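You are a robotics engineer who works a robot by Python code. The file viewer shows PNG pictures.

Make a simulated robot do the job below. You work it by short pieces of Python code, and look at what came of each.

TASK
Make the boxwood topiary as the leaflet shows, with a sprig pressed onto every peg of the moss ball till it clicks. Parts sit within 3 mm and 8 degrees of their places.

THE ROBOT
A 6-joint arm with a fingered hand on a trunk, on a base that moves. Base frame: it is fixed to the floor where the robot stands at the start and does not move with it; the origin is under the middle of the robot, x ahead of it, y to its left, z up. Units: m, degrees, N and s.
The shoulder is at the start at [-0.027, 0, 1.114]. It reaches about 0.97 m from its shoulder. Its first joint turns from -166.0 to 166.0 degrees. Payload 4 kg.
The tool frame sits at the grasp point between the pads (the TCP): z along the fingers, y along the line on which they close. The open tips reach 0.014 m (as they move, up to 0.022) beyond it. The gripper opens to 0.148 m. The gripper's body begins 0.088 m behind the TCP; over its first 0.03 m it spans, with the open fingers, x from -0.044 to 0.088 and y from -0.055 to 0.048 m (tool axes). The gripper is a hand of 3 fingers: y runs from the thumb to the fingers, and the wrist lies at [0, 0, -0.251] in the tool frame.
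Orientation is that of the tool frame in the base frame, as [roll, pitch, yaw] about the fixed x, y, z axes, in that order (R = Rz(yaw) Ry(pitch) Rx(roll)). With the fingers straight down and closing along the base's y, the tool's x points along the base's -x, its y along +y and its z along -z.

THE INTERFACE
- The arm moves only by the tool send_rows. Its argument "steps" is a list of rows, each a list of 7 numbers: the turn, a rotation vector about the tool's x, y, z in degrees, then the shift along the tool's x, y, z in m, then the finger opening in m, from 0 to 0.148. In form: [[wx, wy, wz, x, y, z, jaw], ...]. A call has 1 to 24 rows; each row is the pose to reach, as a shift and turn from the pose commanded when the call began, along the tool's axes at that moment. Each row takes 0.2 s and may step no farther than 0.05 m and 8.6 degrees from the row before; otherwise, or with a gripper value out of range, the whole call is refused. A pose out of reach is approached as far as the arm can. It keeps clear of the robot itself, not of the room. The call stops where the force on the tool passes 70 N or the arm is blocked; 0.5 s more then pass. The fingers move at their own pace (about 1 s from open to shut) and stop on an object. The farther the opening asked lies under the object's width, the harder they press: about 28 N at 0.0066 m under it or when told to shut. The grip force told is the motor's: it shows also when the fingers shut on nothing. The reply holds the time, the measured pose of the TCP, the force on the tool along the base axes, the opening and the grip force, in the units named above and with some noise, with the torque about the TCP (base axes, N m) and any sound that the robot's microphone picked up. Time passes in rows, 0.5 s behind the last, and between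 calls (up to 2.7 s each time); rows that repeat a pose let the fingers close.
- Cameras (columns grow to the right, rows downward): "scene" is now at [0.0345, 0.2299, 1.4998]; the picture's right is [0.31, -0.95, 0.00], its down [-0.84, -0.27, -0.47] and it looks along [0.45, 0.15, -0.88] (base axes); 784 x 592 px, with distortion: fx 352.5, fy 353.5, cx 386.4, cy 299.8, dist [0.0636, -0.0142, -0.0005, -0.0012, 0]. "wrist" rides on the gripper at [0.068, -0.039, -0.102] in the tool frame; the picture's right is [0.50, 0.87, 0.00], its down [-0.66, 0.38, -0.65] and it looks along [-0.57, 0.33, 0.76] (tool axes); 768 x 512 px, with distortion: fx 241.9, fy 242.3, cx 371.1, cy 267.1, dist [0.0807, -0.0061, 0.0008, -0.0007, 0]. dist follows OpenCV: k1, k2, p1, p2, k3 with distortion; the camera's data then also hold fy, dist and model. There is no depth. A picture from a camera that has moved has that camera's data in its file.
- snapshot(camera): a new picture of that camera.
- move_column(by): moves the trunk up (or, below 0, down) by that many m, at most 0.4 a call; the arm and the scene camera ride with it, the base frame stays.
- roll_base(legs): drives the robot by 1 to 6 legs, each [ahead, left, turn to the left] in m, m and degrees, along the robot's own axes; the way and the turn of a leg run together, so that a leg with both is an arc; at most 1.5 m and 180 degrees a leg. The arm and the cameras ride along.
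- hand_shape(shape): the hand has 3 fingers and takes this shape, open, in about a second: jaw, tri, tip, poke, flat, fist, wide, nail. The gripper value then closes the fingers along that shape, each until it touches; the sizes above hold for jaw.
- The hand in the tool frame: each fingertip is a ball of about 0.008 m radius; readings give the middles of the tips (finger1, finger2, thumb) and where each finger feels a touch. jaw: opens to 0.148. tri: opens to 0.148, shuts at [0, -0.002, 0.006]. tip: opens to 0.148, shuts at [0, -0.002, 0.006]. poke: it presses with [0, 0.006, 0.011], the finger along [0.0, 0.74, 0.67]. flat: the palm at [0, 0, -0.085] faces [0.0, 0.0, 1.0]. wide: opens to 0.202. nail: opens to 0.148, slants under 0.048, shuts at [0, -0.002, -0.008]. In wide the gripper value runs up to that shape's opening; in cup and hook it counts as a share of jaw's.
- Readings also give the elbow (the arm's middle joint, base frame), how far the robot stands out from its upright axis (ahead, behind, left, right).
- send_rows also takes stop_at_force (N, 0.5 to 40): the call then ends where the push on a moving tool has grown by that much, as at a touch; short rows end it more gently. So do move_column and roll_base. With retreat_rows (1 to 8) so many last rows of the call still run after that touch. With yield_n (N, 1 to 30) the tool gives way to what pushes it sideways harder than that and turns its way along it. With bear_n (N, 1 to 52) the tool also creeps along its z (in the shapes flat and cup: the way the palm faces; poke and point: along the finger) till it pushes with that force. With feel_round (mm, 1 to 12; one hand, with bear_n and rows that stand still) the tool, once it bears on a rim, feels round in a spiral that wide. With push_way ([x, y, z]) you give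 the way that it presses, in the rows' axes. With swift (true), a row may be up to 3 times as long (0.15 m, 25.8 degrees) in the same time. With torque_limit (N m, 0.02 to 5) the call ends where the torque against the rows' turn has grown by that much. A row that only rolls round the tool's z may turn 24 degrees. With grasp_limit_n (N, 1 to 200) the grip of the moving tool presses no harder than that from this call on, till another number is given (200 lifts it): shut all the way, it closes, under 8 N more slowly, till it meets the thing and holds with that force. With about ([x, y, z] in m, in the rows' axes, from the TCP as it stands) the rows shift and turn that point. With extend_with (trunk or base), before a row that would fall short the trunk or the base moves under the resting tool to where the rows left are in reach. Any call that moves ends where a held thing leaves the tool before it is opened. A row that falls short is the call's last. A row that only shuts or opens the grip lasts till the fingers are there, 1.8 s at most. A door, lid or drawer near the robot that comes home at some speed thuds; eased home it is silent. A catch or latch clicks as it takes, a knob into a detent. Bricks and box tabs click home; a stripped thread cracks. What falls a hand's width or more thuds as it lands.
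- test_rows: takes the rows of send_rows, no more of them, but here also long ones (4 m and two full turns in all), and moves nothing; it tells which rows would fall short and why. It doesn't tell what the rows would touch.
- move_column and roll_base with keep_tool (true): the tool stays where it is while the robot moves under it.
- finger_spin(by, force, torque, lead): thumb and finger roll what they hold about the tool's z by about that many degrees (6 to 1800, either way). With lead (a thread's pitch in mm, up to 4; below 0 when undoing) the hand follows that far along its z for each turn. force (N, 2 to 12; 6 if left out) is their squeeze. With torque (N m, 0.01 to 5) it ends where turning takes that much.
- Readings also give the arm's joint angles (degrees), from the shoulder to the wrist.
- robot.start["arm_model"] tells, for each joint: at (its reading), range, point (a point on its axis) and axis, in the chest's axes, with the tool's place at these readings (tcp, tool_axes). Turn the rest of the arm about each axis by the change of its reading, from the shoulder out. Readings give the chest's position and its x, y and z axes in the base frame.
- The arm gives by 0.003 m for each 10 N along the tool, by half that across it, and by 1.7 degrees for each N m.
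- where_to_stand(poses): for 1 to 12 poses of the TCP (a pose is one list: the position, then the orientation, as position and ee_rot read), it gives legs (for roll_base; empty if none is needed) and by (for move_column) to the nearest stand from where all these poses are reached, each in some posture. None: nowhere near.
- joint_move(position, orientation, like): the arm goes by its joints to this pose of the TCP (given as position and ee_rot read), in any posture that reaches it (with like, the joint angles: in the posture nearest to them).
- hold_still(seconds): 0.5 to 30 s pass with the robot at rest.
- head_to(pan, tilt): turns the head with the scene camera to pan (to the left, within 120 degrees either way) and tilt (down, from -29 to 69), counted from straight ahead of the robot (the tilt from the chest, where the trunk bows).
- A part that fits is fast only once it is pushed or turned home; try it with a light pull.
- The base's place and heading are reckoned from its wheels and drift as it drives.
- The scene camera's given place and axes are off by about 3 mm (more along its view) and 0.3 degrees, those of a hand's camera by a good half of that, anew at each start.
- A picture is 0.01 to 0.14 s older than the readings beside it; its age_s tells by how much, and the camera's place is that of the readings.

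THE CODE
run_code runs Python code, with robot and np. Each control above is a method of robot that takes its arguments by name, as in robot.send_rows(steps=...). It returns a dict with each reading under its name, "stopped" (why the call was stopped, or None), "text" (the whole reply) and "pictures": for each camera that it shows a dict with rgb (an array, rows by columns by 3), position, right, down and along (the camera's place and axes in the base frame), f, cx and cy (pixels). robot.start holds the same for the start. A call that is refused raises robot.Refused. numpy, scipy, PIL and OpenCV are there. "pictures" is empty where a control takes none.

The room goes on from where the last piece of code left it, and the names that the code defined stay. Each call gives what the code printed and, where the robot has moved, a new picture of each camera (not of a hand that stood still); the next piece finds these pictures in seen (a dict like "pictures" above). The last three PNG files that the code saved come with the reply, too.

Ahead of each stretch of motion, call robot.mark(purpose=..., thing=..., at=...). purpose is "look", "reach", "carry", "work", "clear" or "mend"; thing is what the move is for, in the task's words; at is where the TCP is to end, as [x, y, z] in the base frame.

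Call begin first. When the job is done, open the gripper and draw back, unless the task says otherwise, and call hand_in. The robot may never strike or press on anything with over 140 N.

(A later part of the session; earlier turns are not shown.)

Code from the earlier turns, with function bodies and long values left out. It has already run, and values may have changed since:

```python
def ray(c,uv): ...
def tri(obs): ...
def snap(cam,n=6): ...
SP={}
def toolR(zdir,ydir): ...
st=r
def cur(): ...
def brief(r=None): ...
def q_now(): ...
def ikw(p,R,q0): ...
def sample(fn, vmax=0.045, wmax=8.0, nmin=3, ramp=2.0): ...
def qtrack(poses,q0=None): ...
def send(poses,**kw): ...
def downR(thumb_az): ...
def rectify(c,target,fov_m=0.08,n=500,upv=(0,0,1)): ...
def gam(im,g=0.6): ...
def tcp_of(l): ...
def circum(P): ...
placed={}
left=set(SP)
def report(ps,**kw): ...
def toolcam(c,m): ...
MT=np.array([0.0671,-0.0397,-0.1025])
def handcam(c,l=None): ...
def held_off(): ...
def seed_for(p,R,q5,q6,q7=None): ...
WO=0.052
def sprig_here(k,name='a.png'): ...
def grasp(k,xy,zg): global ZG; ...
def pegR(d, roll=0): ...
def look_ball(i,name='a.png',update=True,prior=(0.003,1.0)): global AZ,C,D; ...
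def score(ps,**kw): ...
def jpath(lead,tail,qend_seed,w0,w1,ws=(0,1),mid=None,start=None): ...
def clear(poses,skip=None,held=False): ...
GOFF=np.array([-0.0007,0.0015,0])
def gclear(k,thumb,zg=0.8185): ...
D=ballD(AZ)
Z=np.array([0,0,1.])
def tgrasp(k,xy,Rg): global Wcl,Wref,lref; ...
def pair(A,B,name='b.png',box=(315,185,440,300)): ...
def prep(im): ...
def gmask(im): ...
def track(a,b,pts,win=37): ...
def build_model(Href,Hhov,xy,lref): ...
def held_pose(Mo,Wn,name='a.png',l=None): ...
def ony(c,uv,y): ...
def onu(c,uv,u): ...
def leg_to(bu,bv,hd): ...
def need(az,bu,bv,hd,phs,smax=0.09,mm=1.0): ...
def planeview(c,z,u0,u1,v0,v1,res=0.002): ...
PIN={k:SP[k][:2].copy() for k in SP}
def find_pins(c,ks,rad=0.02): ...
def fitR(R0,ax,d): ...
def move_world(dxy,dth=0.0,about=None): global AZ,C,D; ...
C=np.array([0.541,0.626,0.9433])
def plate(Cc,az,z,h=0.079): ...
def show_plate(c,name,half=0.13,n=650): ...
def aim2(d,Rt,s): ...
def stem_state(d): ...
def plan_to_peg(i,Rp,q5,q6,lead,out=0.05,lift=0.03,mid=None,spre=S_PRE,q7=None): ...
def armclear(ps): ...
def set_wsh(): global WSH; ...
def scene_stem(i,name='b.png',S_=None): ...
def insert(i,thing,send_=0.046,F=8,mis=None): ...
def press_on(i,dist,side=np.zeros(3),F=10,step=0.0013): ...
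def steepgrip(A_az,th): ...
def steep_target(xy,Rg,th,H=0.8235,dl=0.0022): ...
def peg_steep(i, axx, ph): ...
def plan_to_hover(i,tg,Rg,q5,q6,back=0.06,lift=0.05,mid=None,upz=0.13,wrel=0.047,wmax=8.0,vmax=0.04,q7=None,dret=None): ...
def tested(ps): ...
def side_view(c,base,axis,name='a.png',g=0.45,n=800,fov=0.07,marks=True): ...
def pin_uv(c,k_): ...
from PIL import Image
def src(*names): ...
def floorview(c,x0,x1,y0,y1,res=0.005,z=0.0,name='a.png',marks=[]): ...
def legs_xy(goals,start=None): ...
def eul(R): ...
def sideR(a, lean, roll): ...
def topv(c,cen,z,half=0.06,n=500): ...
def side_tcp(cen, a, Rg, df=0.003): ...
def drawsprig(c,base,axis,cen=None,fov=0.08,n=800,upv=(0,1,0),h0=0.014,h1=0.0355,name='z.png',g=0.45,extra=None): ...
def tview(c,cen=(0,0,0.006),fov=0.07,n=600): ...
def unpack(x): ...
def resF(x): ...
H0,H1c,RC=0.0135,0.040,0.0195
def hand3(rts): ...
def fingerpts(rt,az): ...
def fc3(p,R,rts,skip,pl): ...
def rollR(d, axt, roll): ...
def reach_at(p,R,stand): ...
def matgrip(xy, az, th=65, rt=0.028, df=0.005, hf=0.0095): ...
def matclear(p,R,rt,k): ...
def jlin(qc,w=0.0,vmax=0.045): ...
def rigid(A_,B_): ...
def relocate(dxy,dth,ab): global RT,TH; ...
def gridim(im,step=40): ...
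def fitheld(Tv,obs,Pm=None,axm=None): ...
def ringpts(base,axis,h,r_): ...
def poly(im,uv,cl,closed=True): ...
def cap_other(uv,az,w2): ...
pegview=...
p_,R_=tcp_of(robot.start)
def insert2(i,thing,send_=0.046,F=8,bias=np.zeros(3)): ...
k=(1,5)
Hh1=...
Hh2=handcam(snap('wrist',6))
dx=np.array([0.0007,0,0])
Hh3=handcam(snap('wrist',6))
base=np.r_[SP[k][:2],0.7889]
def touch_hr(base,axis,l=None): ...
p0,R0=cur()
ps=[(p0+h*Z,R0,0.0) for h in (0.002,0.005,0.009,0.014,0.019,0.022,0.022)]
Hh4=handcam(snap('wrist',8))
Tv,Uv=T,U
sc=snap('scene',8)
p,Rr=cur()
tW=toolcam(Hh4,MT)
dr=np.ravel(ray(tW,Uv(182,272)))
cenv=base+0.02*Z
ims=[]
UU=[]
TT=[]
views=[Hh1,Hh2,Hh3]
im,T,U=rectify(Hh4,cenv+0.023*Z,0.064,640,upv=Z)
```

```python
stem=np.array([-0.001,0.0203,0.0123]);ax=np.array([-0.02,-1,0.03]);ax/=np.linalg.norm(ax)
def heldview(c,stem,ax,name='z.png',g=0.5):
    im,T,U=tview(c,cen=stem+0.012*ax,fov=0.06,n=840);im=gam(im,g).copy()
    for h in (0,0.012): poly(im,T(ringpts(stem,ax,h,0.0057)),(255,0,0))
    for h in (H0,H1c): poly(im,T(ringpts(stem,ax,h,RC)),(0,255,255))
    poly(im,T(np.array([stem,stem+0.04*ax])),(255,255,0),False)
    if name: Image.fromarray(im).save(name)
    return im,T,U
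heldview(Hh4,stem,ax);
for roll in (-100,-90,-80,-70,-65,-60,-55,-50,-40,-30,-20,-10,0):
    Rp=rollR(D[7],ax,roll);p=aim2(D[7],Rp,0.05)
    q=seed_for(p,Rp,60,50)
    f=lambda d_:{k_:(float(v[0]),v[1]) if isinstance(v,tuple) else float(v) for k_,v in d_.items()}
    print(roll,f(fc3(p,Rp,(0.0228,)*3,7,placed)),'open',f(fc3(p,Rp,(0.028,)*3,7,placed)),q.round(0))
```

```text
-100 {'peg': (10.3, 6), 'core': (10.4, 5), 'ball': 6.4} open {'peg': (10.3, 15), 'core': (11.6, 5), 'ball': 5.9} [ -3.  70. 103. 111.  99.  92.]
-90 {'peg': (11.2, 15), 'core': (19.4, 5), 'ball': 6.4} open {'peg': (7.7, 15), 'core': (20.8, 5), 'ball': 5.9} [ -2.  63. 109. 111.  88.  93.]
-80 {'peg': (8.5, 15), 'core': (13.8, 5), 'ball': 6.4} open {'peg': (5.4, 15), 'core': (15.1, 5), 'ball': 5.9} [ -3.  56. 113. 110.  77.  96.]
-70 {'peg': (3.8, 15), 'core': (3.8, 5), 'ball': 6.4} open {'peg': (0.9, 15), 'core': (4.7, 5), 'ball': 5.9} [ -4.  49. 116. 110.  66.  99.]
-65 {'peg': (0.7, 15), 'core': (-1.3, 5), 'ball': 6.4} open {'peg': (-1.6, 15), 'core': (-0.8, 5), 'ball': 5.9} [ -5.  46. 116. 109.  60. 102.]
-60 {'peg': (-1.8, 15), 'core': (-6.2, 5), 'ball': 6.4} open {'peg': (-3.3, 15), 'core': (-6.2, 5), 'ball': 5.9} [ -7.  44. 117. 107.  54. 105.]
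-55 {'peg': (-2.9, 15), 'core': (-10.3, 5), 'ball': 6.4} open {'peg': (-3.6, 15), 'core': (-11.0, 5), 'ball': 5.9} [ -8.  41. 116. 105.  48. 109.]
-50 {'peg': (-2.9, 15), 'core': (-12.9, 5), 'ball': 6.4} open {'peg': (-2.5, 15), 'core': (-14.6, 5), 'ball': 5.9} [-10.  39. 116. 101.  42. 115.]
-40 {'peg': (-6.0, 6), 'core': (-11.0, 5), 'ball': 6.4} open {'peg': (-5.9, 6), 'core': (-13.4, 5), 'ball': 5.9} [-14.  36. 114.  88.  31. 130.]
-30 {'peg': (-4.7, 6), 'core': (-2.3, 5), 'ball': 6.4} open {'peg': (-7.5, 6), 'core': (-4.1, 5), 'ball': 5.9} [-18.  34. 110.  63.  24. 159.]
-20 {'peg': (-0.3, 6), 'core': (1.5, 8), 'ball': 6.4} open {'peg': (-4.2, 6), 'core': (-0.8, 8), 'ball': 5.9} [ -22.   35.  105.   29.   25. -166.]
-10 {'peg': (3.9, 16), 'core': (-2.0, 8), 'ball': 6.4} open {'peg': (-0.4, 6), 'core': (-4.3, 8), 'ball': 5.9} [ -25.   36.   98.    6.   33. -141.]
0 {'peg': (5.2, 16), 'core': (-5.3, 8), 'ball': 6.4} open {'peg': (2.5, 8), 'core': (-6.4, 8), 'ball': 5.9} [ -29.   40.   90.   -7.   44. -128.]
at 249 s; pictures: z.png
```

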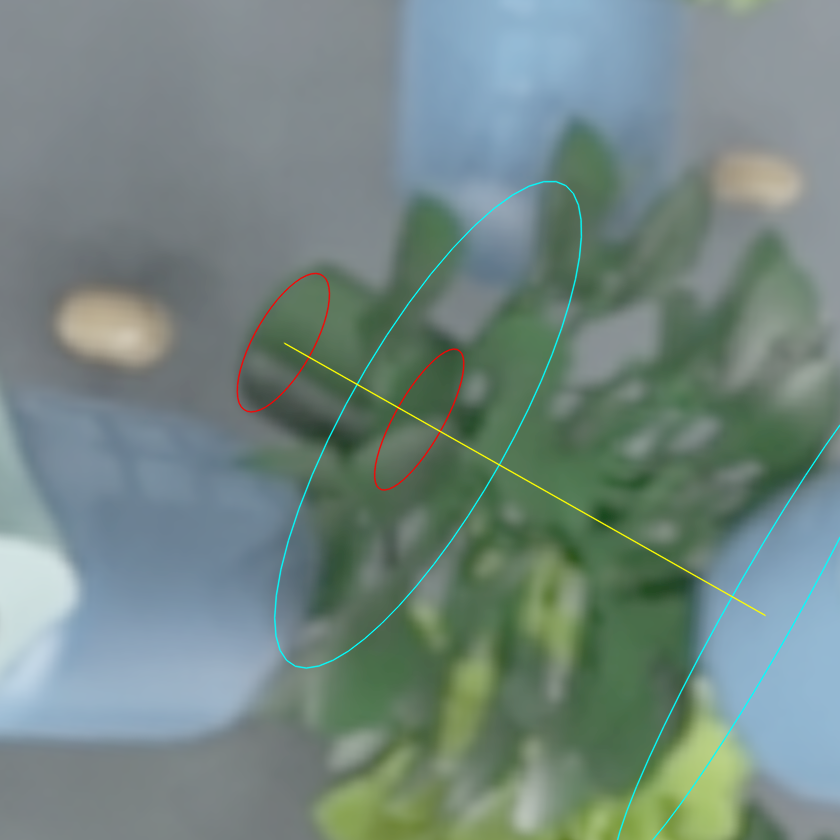

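```python
stem=stem+np.array([-0.0003,0,-0.0003]);ax=np.array([-0.0,-1,0.07]);ax/=np.linalg.norm(ax)
d=D[7];Rp=rollR(d,ax,-86);pre=aim2(d,Rp,0.076);p0,R0=cur()
print(f(fc3(aim2(d,Rp,0.05),Rp,(0.0228,)*3,7,placed)),f(fc3(aim2(d,Rp,0.05),Rp,(0.028,)*3,7,placed)),clear([(aim2(d,Rp,0.05),Rp,0.03)]))
fn=jpath([(p0+0.05*Z,R0),(p0+0.12*Z,R0)],[(pre+0.03*d+0.03*Z-0.07*Rp[:,2],Rp),(pre+0.02*d-0.015*Rp[:,2],Rp),(pre,Rp)],seed_for(pre,Rp,110,85),0,0)
ps=sample(fn,vmax=0.04,ramp=2.5);ps+=[ps[-1]]
print(len(ps));report(ps,held=True);print(armclear(ps).min(0))
```

```text
{'peg': (8.1, 14), 'core': (19.5, 5), 'ball': 5.6} {'peg': (5.8, 15), 'core': (21.0, 5), 'ball': 4.9} [[-7.7596  9.2109 54.4253 69.8697]]
18
[[ 44  76  63  48  92  28   0 416 389  15  37]
 [ 44  73  67  48  92  29   0 408 381  28  56]
 [ 43  70  72  51  92  34   0 385 358  43  74]
 [ 41  67  77  55  92  39   0 356 329  48  83]
 [ 39  66  82  59  91  44   0 328 301  53  87]
 [ 37  64  87  63  91  49   0 299 273  54  89]
 [ 35  63  91  68  90  54   0 271 244  57  90]
 [ 32  62  95  72  89  59   0 242 214  57  91]
 [ 29  61  98  77  89  64   0 211 184  60  93]
 [ 25  60 101  81  88  70   0 180 152  61  94]
 [ 21  60 104  87  87  76   0 146 119  72  96]
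 [ 16  59 106  92  86  81   0 113  88  64  98]
 [ 12  59 107  98  85  87   0  82  63  63  94]
 [  7  59 107 103  84  91   0  54  47  74  86]
 [  3  60 107 108  83  95   0  34  37  67  79]
 [  0  60 107 111  83  96   0  23  30  66  73]
 [ -2  61 108 112  83  95   0  15  21  64  71]
 [ -2  61 108 112  83  95   0  15  21  64  71]]
[134. 125.  67.]
at 249 s; pictures: none, as the robot has not moved
```

```python
robot.mark(purpose="carry",thing="dark sprig to a rear peg of the lower ring",at=[float(v) for v in pre])
if tested(ps):
    send(ps,grasp_limit_n=6);brief()
    off=np.array([0,-0.006]);LS=0.036
    Hc=look_ball(7,'a.png');print(stem_state(D[7]))
    pegview(Hc,7);sc=snap('scene',8);imS,TS,US=pegview(sc,7,'y.png',fov=0.14)
```

```text
every row is in reach
t: 253.2 | position: [0.6609, 0.5579, 0.9441] | ee_rot: [-150.6, 85.4, -75.8] | ft_force: [0.0, 0.1, -0.2] | torque: [-0.01, 0.04, 0.03] | gripper_width: 0.0299 | finger_force: 5.6 | fingertips: [[0.0192, 0.0111, 0.0061], [-0.0197, 0.0115, 0.0058], [-0.0002, -0.0238, 0.0054]] | touch: [[0.0149, 0.0069, 0.0069], [-0.0177, 0.0048, 0.0065], [0.0002, -0.0191, 0.0056]] | joint angles: [-1.7, 60.6, 0.0, 107.5, 112.0, 82.9, 95.4] | joints allow a turn about the tool's z of: [70.0, -260.0] | stops so far: 1
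ball [ 0.5684  0.5897  0.9404 96.4757] rms 0.95 {6: 43, 7: 34, 14: 51, 15: 38}
ball [ 0.5683  0.5898  0.9406 96.5432] rms 0.52 {6: 43, 7: 29, 14: 50, 15: 36}
dC [-0.9  1.7 -1.7] dAZ -0.15
(77.7, array([-0.2,  0. ,  0.4]), 0.4)
at 253 s; pictures: scene, wrist, a.png, z.png, y.png
```

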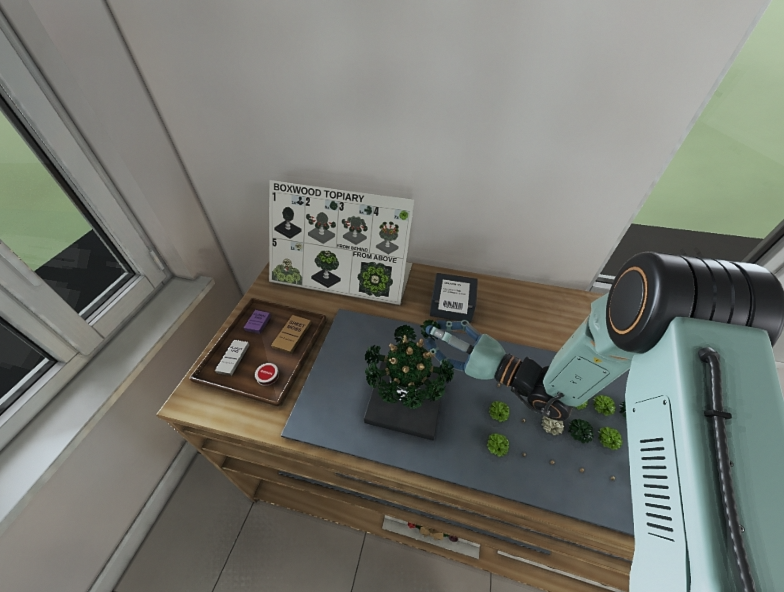

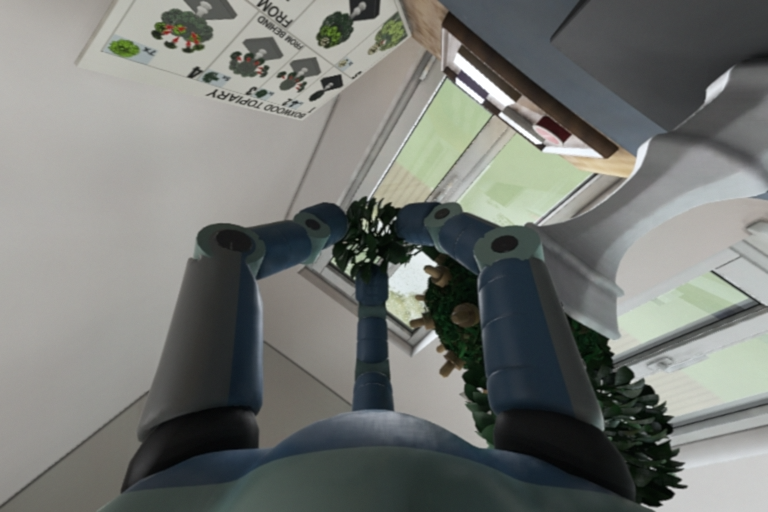

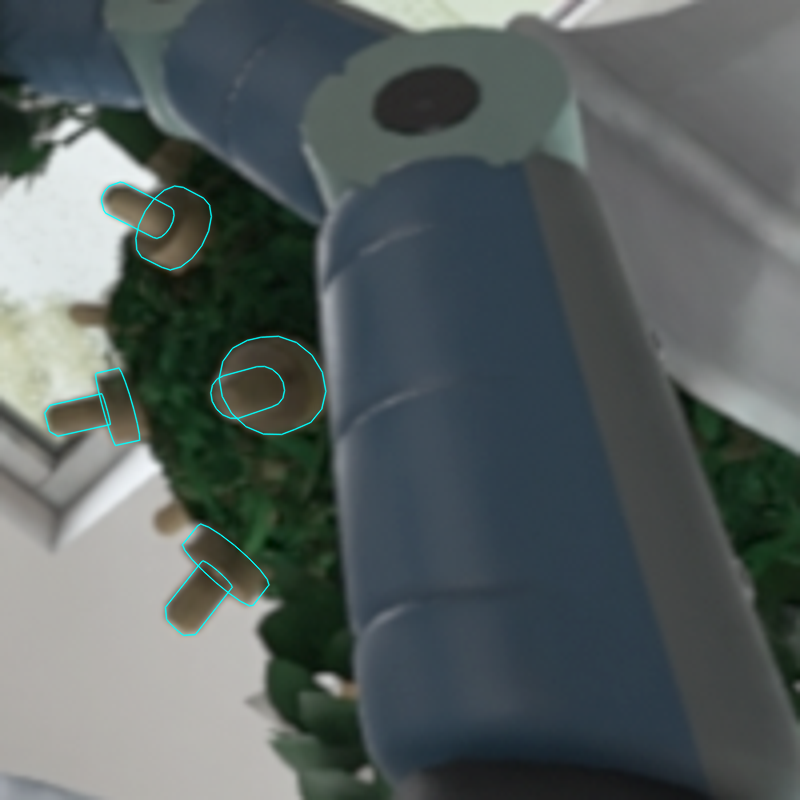

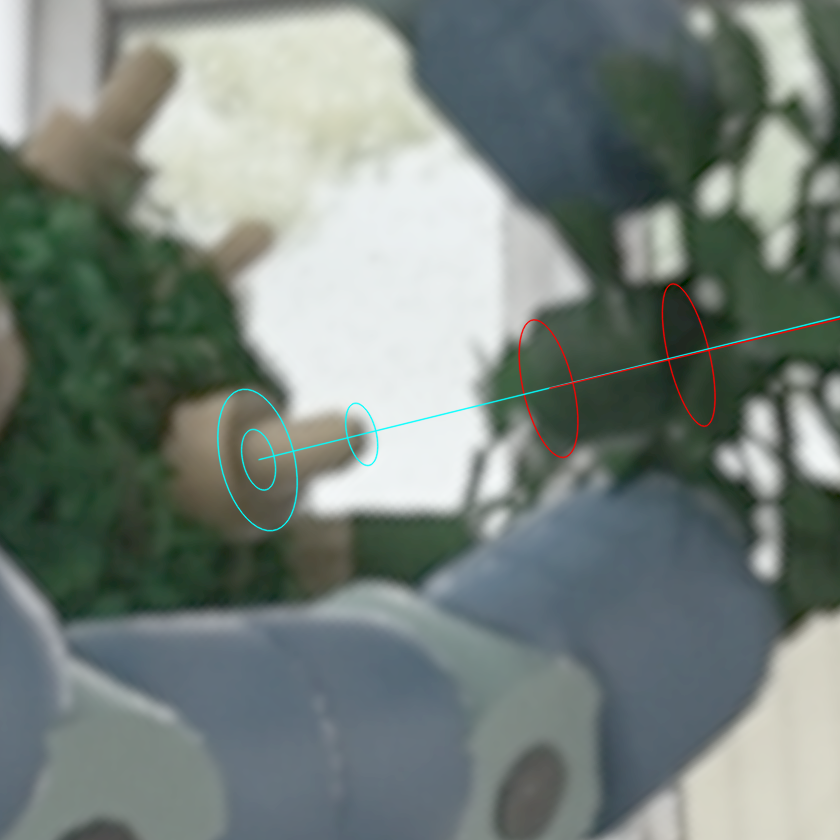

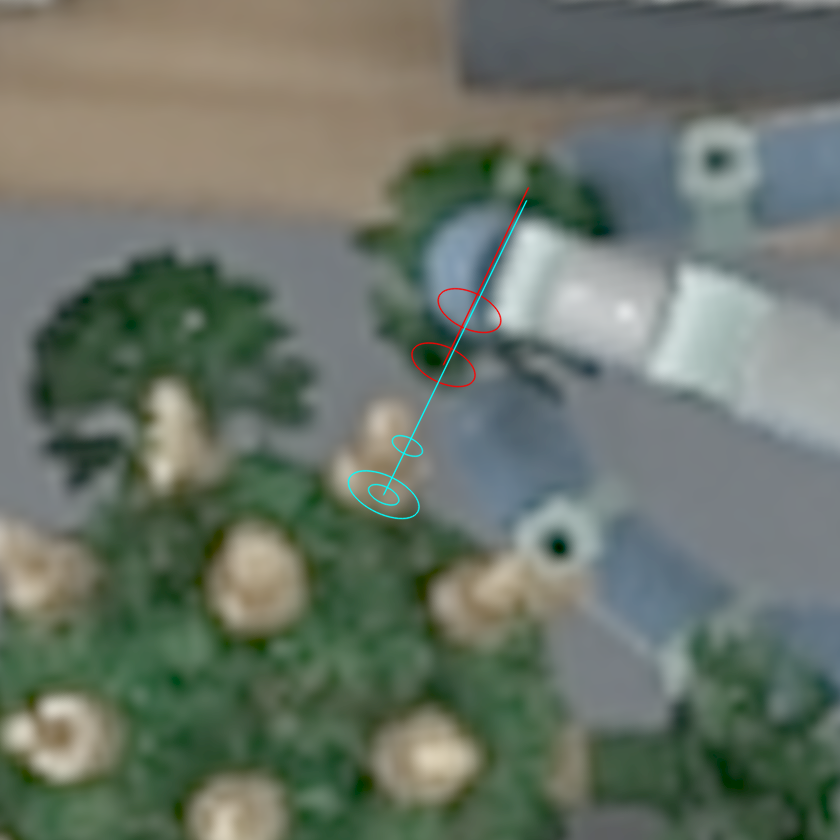

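```python
def tanblob(im,c0,r=45):
    fl=im.astype(np.float32);w=np.clip(fl[...,0]-fl[...,1]+5,0,None)*(fl[...,0]>fl[...,2]+8);yy,xx=np.mgrid[:im.shape[0],:im.shape[1]]
    m=(np.hypot(xx-c0[0],yy-c0[1])<r);w=np.minimum(w,12)*m;return np.array([(w*xx).sum(),(w*yy).sum()])/w.sum()
im,TS,US=rectify(sc,C+0.066*D[7],0.14,840,upv=Z);im=gam(im,0.5).copy();raw=im.copy()
for j in (17,16,15,14,13,12,10,6):
    for h,r_ in ((0.05,0.0063),(0.046,0.0063),(0.0604,0.0027)): poly(im,TS(ringpts(C,D[j],h,r_)),(0,255,255))
for h in (0,0.012):
    p,Rr=cur();poly(im,TS(ringpts(p+Rr@stem,Rr@ax,h,0.0057)),(255,0,0))
Image.fromarray(im[250:840,130:650]).resize((1040,1180),Image.BICUBIC).save('y.png')
im,TW,UW=rectify(Hc,p+Rr@stem,0.035,840,upv=Z);im=gam(im,0.4).copy()
for h in (0,0.012): poly(im,TW(ringpts(p+Rr@stem,Rr@ax,h,0.0057)),(255,0,0))
Image.fromarray(im).save('z.png')
```

```text
at 253 s; pictures: y.png, z.png
```

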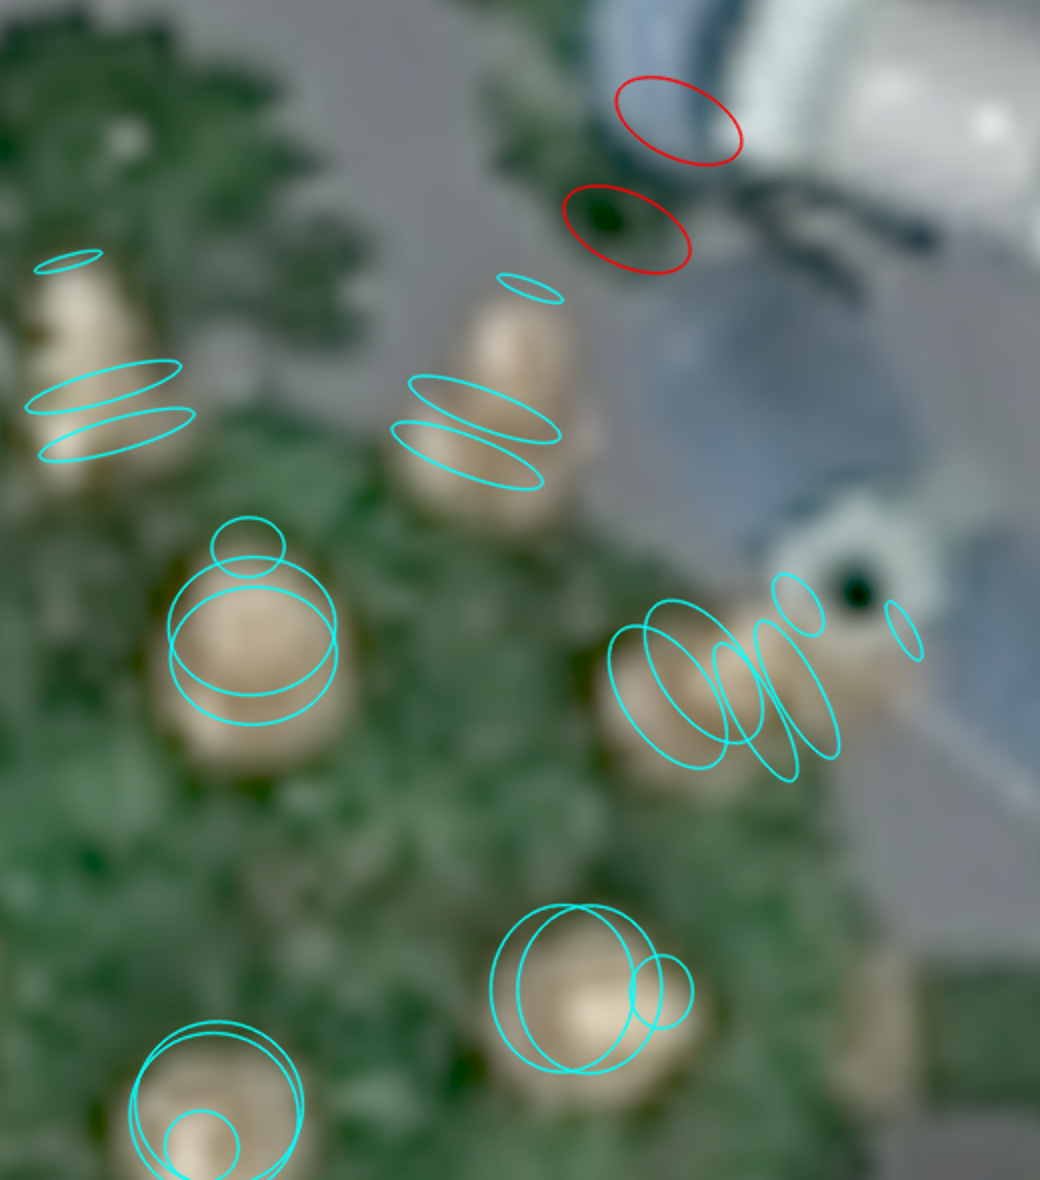

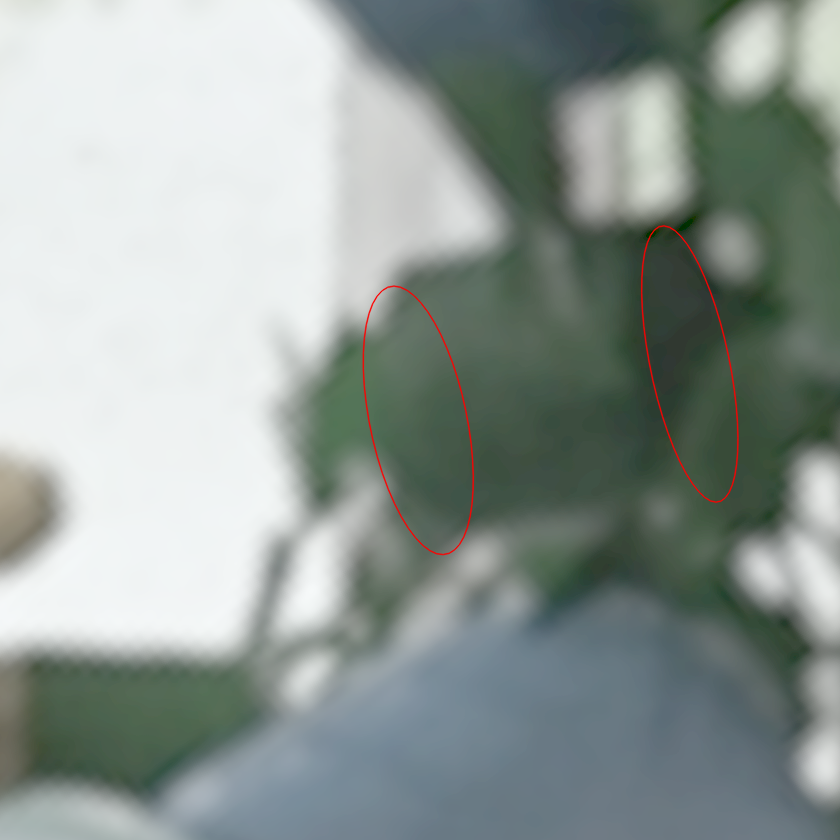

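```python
p,Rr=cur()
for sp_ in ((607,217),(612,225),(618,232)):
    us=(np.array(sp_)-[2,22])/2+[130,250]
    Ps,e=tri([(Hc,UW(426,401)),(sc,US(*us))]);print(sp_,(Rr.T@(Ps-p)*1000).round(1),e,'was',(stem*1000).round(1))
# socket axis from the ball pegs only (independent of the pose reading)
print(Rr.T@(Hc['position']-p),Rr.T@(sc['position']-p)/np.linalg.norm(sc['position']-p))
```

```text
(607, 217) [-3.7 20.3 14. ] [array([-1.4,  0. ]), array([-0.1,  0.4])] was [-1.3 20.3 12. ]
(612, 225) [-3.3 20.3 13.5] [array([-0.9,  0. ]), array([-0.1,  0.2])] was [-1.3 20.3 12. ]
(618, 232) [-2.8 20.2 12.9] [array([-0.5,  0. ]), array([-0.1,  0.1])] was [-1.3 20.3 12. ]
[ 0.0671 -0.0397 -0.1025] [-0.7965  0.5288 -0.2931]
at 253 s; pictures: none, as the robot has not moved
```

```python
stem=np.array([-0.0026,0.0202,0.0128]);ax=np.array([0.052,-1,0.065]);ax/=np.linalg.norm(ax)
print(stem_state(D[7]))
ok=insert2(7,'dark sprig',F=6);print(ok)
Hc=look_ball(7,'a.png',prior=(0.002,0.3),update=False);pegview(Hc,7);
```

```text
(77.8, array([-1.5,  0.1,  1.2]), 3.2)
t: 257.0 | position: [0.6328, 0.561, 0.9433] | ee_rot: [-124.9, 83.8, -50.1] | ft_force: [1.6, -0.7, -0.1] | torque: [-0.05, -0.05, 0.03] | gripper_width: 0.0304 | finger_force: 6.5 | fingertips: [[0.0196, 0.0076, 0.0061], [-0.0189, 0.0089, 0.0052], [-0.0005, -0.026, 0.0062]] | touch: [[0.0164, 0.0044, 0.0072], [-0.017, 0.0028, 0.006], [-0.0007, -0.0214, 0.0072]] | joint angles: [-2.8, 60.2, 0.0, 112.5, 113.7, 84.8, 88.2] | joints allow a turn about the tool's z of: [80.0, -260.0] | heard: snap | stops so far: 1 | stopped in row 16: the force on the tool changed by as much as was asked; the commanded pose now lies on the row's line, as far along as the tool got
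stem (49.6, array([-0.7, -0.1, -1.3]), 0.3) axial 1.7 side (world) [-0.1 -0.4 -0.2]
True
ball [ 0.568   0.589   0.942  96.5694] rms 0.54 {6: 51, 7: 2, 13: 0, 14: 22, 15: 0}
ball [ 0.568   0.5888  0.9419 96.6498] rms 0.48 {6: 51, 7: 3, 13: 0, 14: 22, 15: 0}
dC [-0.3 -1.   1.3] dAZ 0.11
at 257 s; pictures: scene, wrist, a.png, z.png
```

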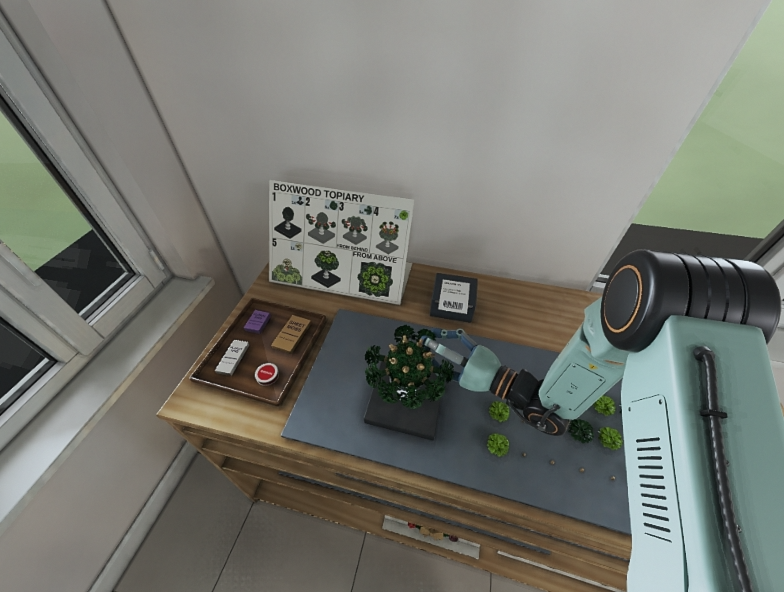

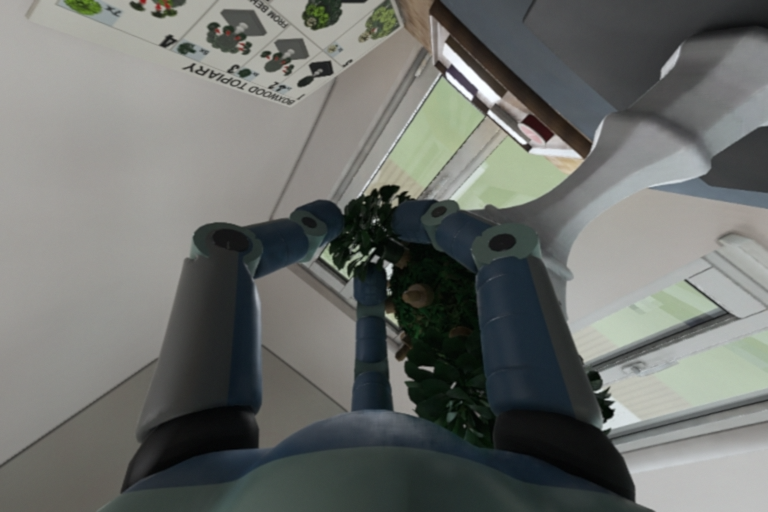

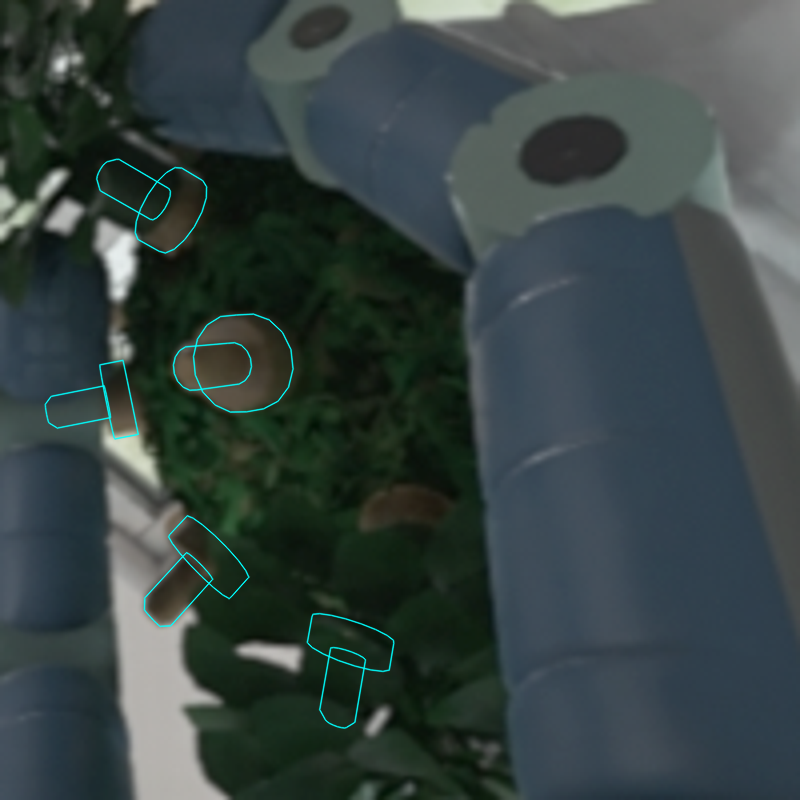

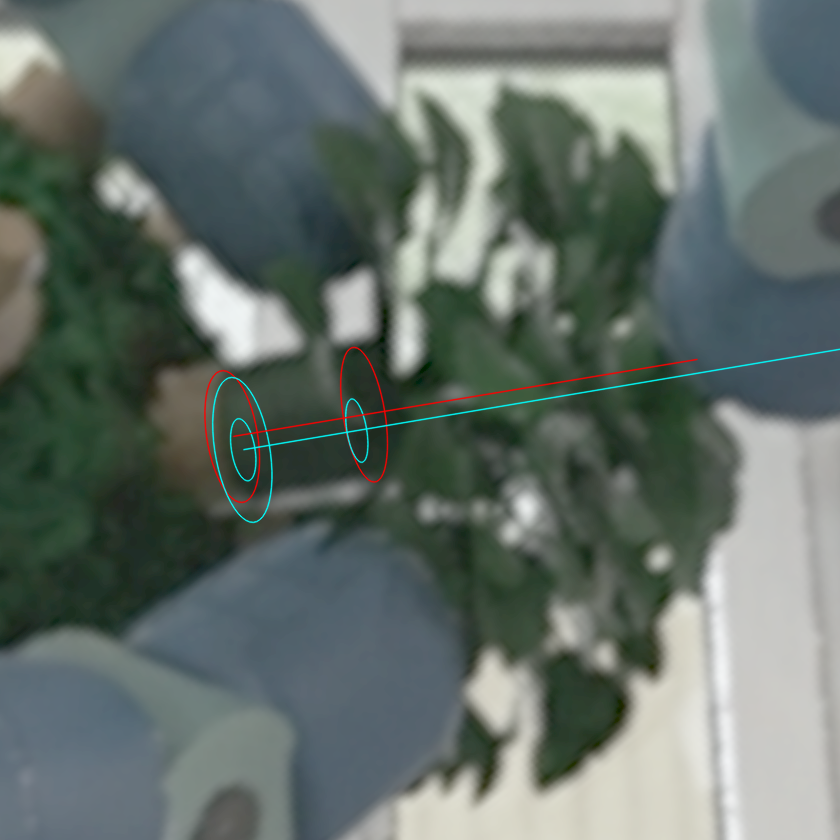

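```python
placed[7]=C+0.073*D[7];d=D[7]
fmt=lambda d_:{k_:(float(v[0]),v[1]) if isinstance(v,tuple) else float(v) for k_,v in d_.items()}
p0,R0=cur();hb=-R0[:,2]-d*(-R0[:,2]@d);hb/=np.linalg.norm(hb)
for rt in (0.030,0.032):
    print(rt,[(s,o,fmt(fc3(p0+s*hb+o*d,R0,(rt,)*3,None,placed))) for s,o in ((0,0.002),(0.008,0.003),(0.016,0.008),(0.026,0.018),(0.04,0.035))])
HG=0.031
st_ax=np.array([-0.0007,0.0015,HG+0.006])
print('peg 6')
for roll in range(-180,180,15):
    Rp=pegR(D[6],roll);p=C+0.05*D[6]-Rp@st_ax
    a,b=fc3(p,Rp,(0.0245,)*3,6,placed),fc3(p,Rp,(0.030,)*3,6,placed)
    q=seed_for(p,Rp,60,110)
    if a['core'][0]>3: print(roll,fmt(a)['core'],fmt(b)['core'],q.round(0),clear([(p,Rp,0.036)]).round(0))
for k in ((0,5),(1,3)):
    print(k,[(t,float(gclear(k,t,0.7889+HG+0.006))) for t in range(0,360,15)])
print(q_now())
```

```text
0.03 [(0, 0.002, {'peg': (5.8, 15), 'core': (2.8, 7), 'ball': 5.3}), (0.008, 0.003, {'peg': (10.4, 15), 'core': (4.7, 7), 'ball': 8.4}), (0.016, 0.008, {'peg': (18.4, 6), 'core': (7.6, 7), 'ball': 15.7}), (0.026, 0.018, {'peg': (23.1, 6), 'core': (15.1, 7), 'ball': 28.5}), (0.04, 0.035, {'peg': (39.0, 6), 'core': (27.1, 7), 'ball': 49.5})]
0.032 [(0, 0.002, {'peg': (4.4, 15), 'core': (4.7, 7), 'ball': 5.1}), (0.008, 0.003, {'peg': (9.2, 15), 'core': (6.5, 7), 'ball': 8.2}), (0.016, 0.008, {'peg': (17.7, 15), 'core': (8.9, 7), 'ball': 15.4}), (0.026, 0.018, {'peg': (23.8, 6), 'core': (16.0, 7), 'ball': 28.1}), (0.04, 0.035, {'peg': (39.1, 6), 'core': (27.8, 7), 'ball': 49.0})]
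peg 6
-150 (5.5, 7) (3.6, 7) [ -2.  80.  52.  62. 112. 158.] [[17.  4. 80. 51.]]
-90 (4.2, 5) (1.8, 5) [  -2.   80.   53.   61.  112. -142.] [[17.  3. 60. 80.]]
-45 (3.3, 7) (-0.2, 7) [ -1.  80.  53.  61. 112. -98.] [[17.  2. 87. 99.]]
-30 (4.5, 5) (2.5, 5) [ -1.  80.  53.  61. 112. -83.] [[ 17.   3.  93. 110.]]
30 (5.0, 5) (2.9, 5) [ -2.  79.  53.  61. 112. -22.] [[ 17.   4. 104.  83.]]
90 (4.6, 7) (2.4, 7) [ -2.  80.  53.  62. 112.  38.] [[ 17.   3.  96. 112.]]
135 (3.1, 5) (-0.6, 5) [ -2.  80.  52.  62. 112.  83.] [[ 17.   1. 110.  85.]]
150 (4.0, 7) (1.9, 7) [ -2.  80.  52.  62. 112.  98.] [[ 17.   3. 106.  82.]]
(0, 5) [(0, 2.1), (15, 11.2), (30, 20.9), (45, 14.0), (60, 3.7), (75, -2.5), (90, -5.4), (105, -3.3), (120, 1.5), (135, 11.4), (150, 20.7), (165, 11.7), (180, 2.2), (195, -2.6), (210, -3.8), (225, -2.4), (240, 3.8), (255, 13.6), (270, 22.6), (285, 14.1), (300, 4.6), (315, -1.9), (330, -2.6), (345, -2.5)]
(1, 3) [(0, -0.6), (15, -5.4), (30, -6.6), (45, -2.6), (60, 2.8), (75, -2.8), (90, -6.2), (105, -3.8), (120, 1.4), (135, -3.0), (150, -5.6), (165, -3.1), (180, 1.3), (195, -2.8), (210, -4.6), (225, -2.4), (240, 0.7), (255, -5.5), (270, -8.4), (285, -5.1), (300, 1.4), (315, -2.3), (330, -3.4), (345, -2.6)]
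[ -2.8  60.2 112.5 113.7  84.8  88.2]
at 257 s; pictures: none, as the robot has not moved
```

```python
k=(0,5);ZGn=0.7889+HG+0.006
for t in (30,150,270):
    Rg=downR(t);print(t,seed_for(np.r_[SP[k][:2],ZGn],Rg,0,60).round(0))
def rel_rows(lst,w): return [(p0+v,R0,w) for v in lst]
def to_hover(first,lead,k,t,w0=0.046,q5=0,q6=60,upz=0.10,mid=None,zg=None,vmax=0.044):
    Rg=downR(t);tg=np.r_[SP[k][:2],(zg or ZGn)+0.042]-Rg@GOFF
    p1,R1,_=first[-1];q1,e=ikw(p1,R1,q_now())
    fn=jpath([(p1+v,R1) for v in lead],[(tg+upz*Z,Rg),(tg+0.03*Z,Rg),(tg,Rg)],seed_for(tg,Rg,q5,q6),w0,WO,ws=(0.3,0.9),mid=mid,start=(p1,R1,q1))
    ps=first+sample(fn,vmax=vmax,wmax=8.3,ramp=1.5);return ps+[ps[-1]]
first=rel_rows([0.001*d,0.004*hb+0.0025*d,0.014*hb+0.007*d,0.028*hb+0.02*d],0.046)
for t in (30,150,270):
    ps=to_hover(first,[0.025*hb+0.025*d+0.01*Z,0.06*hb+0.04*d+0.06*Z],k,t);print(t,score(ps,skip=k))
```

```text
30 [ 20.  55.  85.   2.  37. 126.]
150 [20. 55. 85.  2. 37.  6.]
270 [  20.   55.   85.    2.   37. -114.]
30 {'n': 20, 'jm': np.float64(30.1), 'step': np.float64(10.0), 'ball': 1, 'pl': 16, 'sp': 40, 'err': np.float64(0.0)}
150 {'n': 29, 'jm': np.float64(30.1), 'step': np.float64(6.1), 'ball': 1, 'pl': 16, 'sp': 40, 'err': np.float64(0.0)}
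270 {'n': 43, 'jm': np.float64(30.1), 'step': np.float64(5.9), 'ball': 1, 'pl': 16, 'sp': 41, 'err': np.float64(0.0)}
at 257 s; pictures: none, as the robot has not moved
```

```python
ps=to_hover(first,[0.025*hb+0.025*d+0.01*Z,0.06*hb+0.04*d+0.06*Z],k,30)
report(ps,skip=k);print(armclear(ps).min(0))
if tested(ps):
    robot.mark(purpose="reach",thing="dark sprig",at=[float(v) for v in np.r_[SP[k][:2],ZGn]])
    send(ps,grasp_limit_n=6);brief()
    xy,Hh=sprig_here(k)
```

```text
[[ -3  60 112 113  85  88   0  -8   3  55  70]
 [ -2  60 112 113  85  88   0  -6   3  54  71]
 [ -1  60 112 111  85  89   0   1   6  50  71]
 [  2  60 111 109  85  90   0  17  16  51  73]
 [  4  59 110 107  84  92   0  33  26  59  80]
 [  8  57 108 100  83  95   0  62  47  80  96]
 [ 13  54 105  90  80  99   0 100  80  80 115]
 [ 16  52 102  80  76 103   0 132 108  95 126]
 [ 18  50  98  72  73 105   0 161 135  99 131]
 [ 20  48  96  64  70 108   0 187 160 101 137]
 [ 21  47  93  56  68 110   0 213 186 106 142]
 [ 21  46  91  49  65 113   0 239 212 105 141]
 [ 21  45  90  41  62 115   0 265 238 102 138]
 [ 21  44  88  33  58 117   0 291 264  99 134]
 [ 21  44  87  25  55 120   0 314 287  93 129]
 [ 21  45  87  17  51 122   0 339 312  86 121]
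 [ 20  46  86   8  46 125   0 366 340  76 106]
 [ 20  49  86   3  42 126   0 387 360  53  83]
 [ 20  51  86   2  40 127   0 390 363  40  66]
 [ 20  51  86   2  40 127   0 390 363  40  66]]
[150. 121.  69.]
every row is in reach
t: 261.2 | position: [0.7158, 0.1124, 0.8718] | ee_rot: [-179.8, 0.1, -53.0] | ft_force: [-1.5, 0.7, -0.1] | torque: [0.02, 0.03, 0.01] | gripper_width: 0.0511 | finger_force: 0.1 | fingertips: [[0.0292, 0.0168, 0.006], [-0.0289, 0.017, 0.0062], [-0.0001, -0.0336, 0.0064]] | joint angles: [20.5, 50.2, 0.0, 86.1, 2.2, 40.2, 126.6] | joints allow a turn about the tool's z of: [40.0, -300.0] | stops so far: 1
(0, 5) moved [-1.9  2.6] [89]
at 261 s; pictures: scene, wrist, a.png
```

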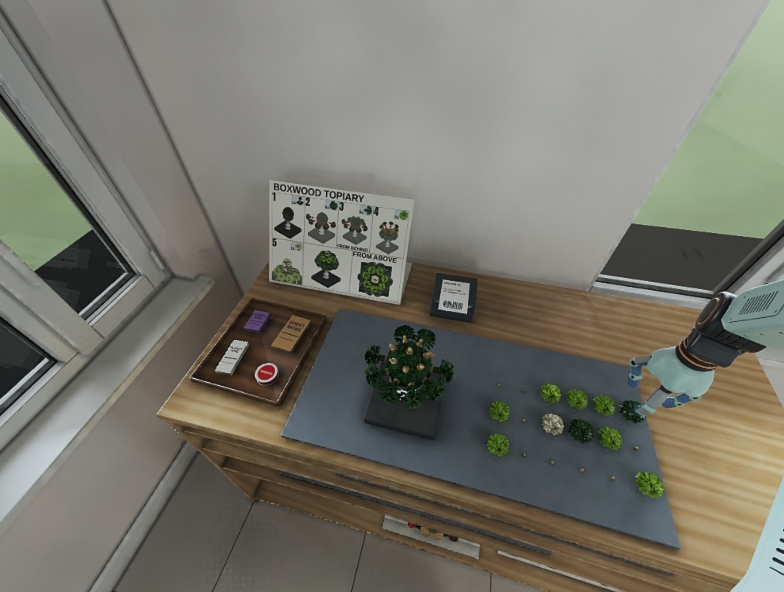

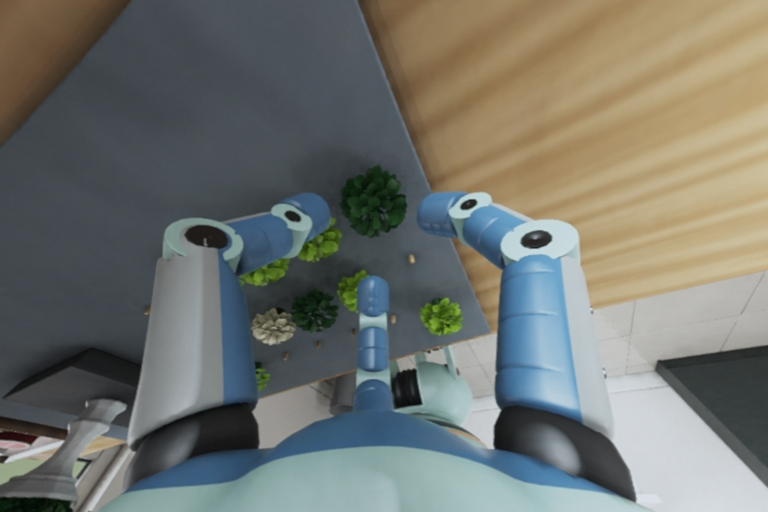

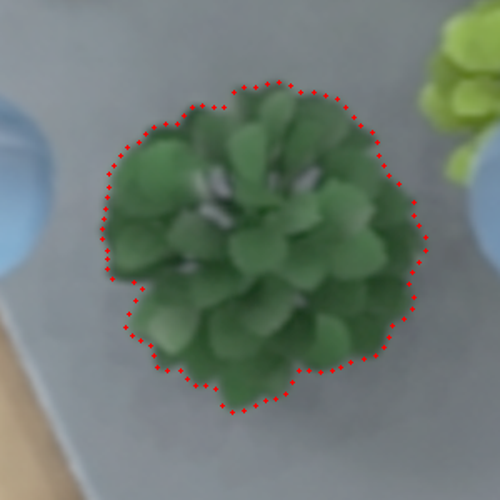

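```python
MN=np.array([0.068,-0.039,-0.102])
def settle():
    c=robot.snapshot(camera='wrist')['pictures']['wrist'];p,Rr=cur();return ((c['position']-p-Rr@MN)*1000).round(1)
print(settle(),((robot.start['pictures']['wrist']['position']-p_-R_@MN)*1000).round(1))
def pins_z(c,ks,z=0.7935):
    o=find_pins(c,ks);return {j:(c['position']+(np.r_[v,0.7915]-c['position'])*(c['position'][2]-z)/(c['position'][2]-0.7915))[:2] for j,v in o.items()}
pp=pins_z(Hh,[j for j in PIN if j not in left]);print({j:((v-PIN[j])*1000).round(1).tolist() for j,v in pp.items()},((SP[k][:2]-PIN[k])*1000).round(1))
```

```text
[-0.2  0.2 -0. ] [1.1 1.2 1.8]
{(0, 0): [0.5, 3.1], (1, 5): [-0.6, 2.4], (2, 1): [1.3, 0.3], (2, 2): [1.1, 0.5], (2, 4): [1.4, 1.6]} [0. 0.]
at 261 s; pictures: none, as the robot has not moved
```

```python
def grasp2(k,xy,zg,w=None):
    global ZG
    w=w or WO
    p0,R0=cur();Rg=toolR([0,0,-1],R0[:,1]);tg=np.r_[xy,zg]-Rg@GOFF
    ps=[(np.r_[tg[:2],p0[2]+(zg-p0[2])*f_],Rg,w) for f_ in(0.3,0.65,0.9,1.0)]+[(tg,Rg,0.0)]
    send(ps,grasp_limit_n=6);brief();left.discard(k);ZG=st['position'][2]
    print('off',held_off(),circum(st['fingertips']),circum(st['touch']) if len(st.get('touch',[]))==3 else None,'settle',settle())
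xy=SP[k][:2]+np.array([-0.0014,0.0025])
grasp2(k,xy,ZGn+0.001)
Hg=handcam(snap('wrist',4))
if len(st.get('touch',[]))==3: touch_hr(np.r_[xy,0.7889],Z)
```

```text
t: 263.4 | position: [0.7148, 0.1119, 0.826] | ee_rot: [-179.8, 0.1, -53.1] | ft_force: [-0.4, -0.3, 0.4] | torque: [-0.02, -0.02, -0.03] | gripper_width: 0.0356 | finger_force: 6.0 | fingertips: [[0.0242, 0.0138, 0.0056], [-0.0217, 0.0122, 0.0059], [0.0001, -0.0251, 0.0062]] | touch: [[0.0178, 0.0115, 0.0074], [-0.0147, 0.0099, 0.0068], [0.0006, -0.0184, 0.0068]] | joint angles: [20.3, 55.2, 0.0, 85.0, 2.4, 36.3, 126.5] | joints allow a turn about the tool's z of: [40.0, -300.0] | stops so far: 1
off [0.0018 0.0008] (array([0.0017, 0.0008]), np.float64(0.025988057065022448)) (array([0.002 , 0.0007]), np.float64(0.01912111938548146)) settle [-0.6  1.4  2.5]
   touch h,r 29.6 22.8  tip h,r 31.4 29.5
   touch h,r 30.3 15.8  tip h,r 31.2 22.9
   touch h,r 30.4 19.0  tip h,r 31.0 25.6
at 263 s; pictures: scene, wrist
```

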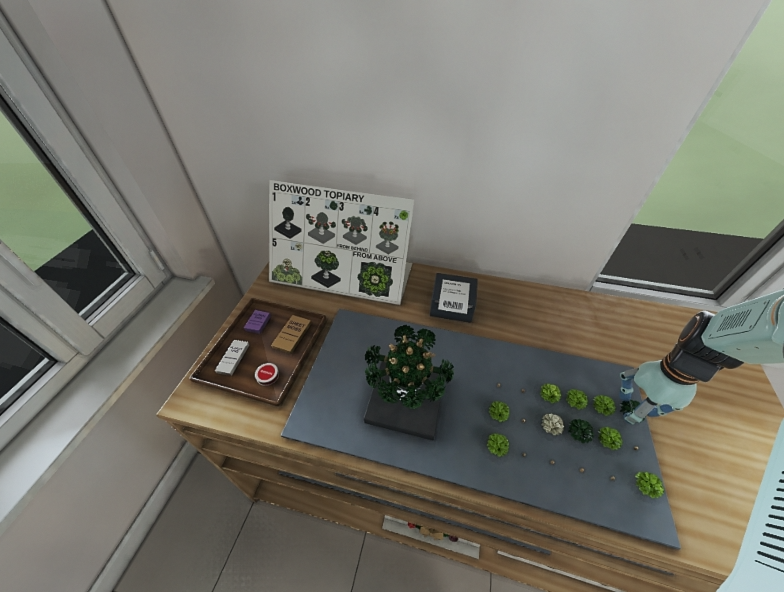

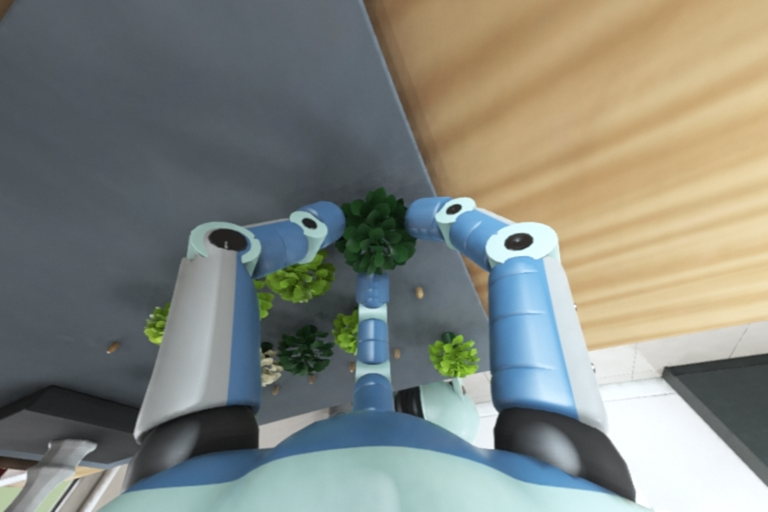

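```python
def set_axial():
    global off,LS,stem,ax
    off=held_off();LS=ZG-0.7889;stem=np.r_[off,LS];ax=np.array([0,0,-1.])
set_axial();print(stem)
def to_peg(i,Rp,q5,q6,lead=(0.05,0.11),out=0.05,lift=0.03,spre=0.080,mid=None,q7=None,vmax=0.042):
    p0,R0=cur();d=D[i];pre=aim2(d,Rp,spre)
    first=[(p0+0.004*Z,R0,0.0),(p0+0.015*Z,R0,0.0)];q1,e=ikw(first[-1][0],R0,q_now())
    fn=jpath([(p0+h*Z,R0) for h in lead],[(pre+out*d+lift*Z,Rp),(pre+0.015*d,Rp),(pre,Rp)],seed_for(pre,Rp,q5,q6,q7),0,0,mid=mid,start=(first[-1][0],R0,q1))
    ps=first+sample(fn,vmax=vmax,wmax=8.3,ramp=2.0);return ps+[ps[-1]]
for roll in (88,150):
    Rp=pegR(D[6],roll)
    try:
        ps=to_peg(6,Rp,61,112,out=0.03,lift=0.03);print(roll,score(ps,held=True),fmt(fc3(aim2(D[6],Rp,0.05),Rp,(0.0245,)*3,6,placed)),qtrack(ps)[-4:].round(0))
    except AssertionError as e: print(roll,e)
```

```text
[0.0018 0.0008 0.0371]
88 {'n': 22, 'jm': np.float64(-0.8), 'step': np.float64(7.6), 'ball': 28, 'pl': 23, 'sp': 30, 'err': np.float64(0.0)} {'peg': (23.0, 5), 'core': (4.7, 5), 'ball': 30.7} [[  3.  81.  47.  59. 114.  45.   0.]
 [  2.  83.  44.  61. 116.  42.   0.]
 [  1.  83.  45.  62. 116.  39.   0.]
 [  1.  83.  45.  62. 116.  39.   0.]]
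150 {'n': 18, 'jm': np.float64(-0.9), 'step': np.float64(8.3), 'ball': 28, 'pl': 24, 'sp': 30, 'err': np.float64(0.0)} {'peg': (23.7, 5), 'core': (5.8, 5), 'ball': 30.7} [[  4.  80.  48.  59. 113. 105.   0.]
 [  2.  83.  44.  61. 116. 103.   0.]
 [  1.  83.  44.  62. 116. 102.   0.]
 [  1.  83.  44.  62. 116. 102.   0.]]
at 263 s; pictures: none, as the robot has not moved
```

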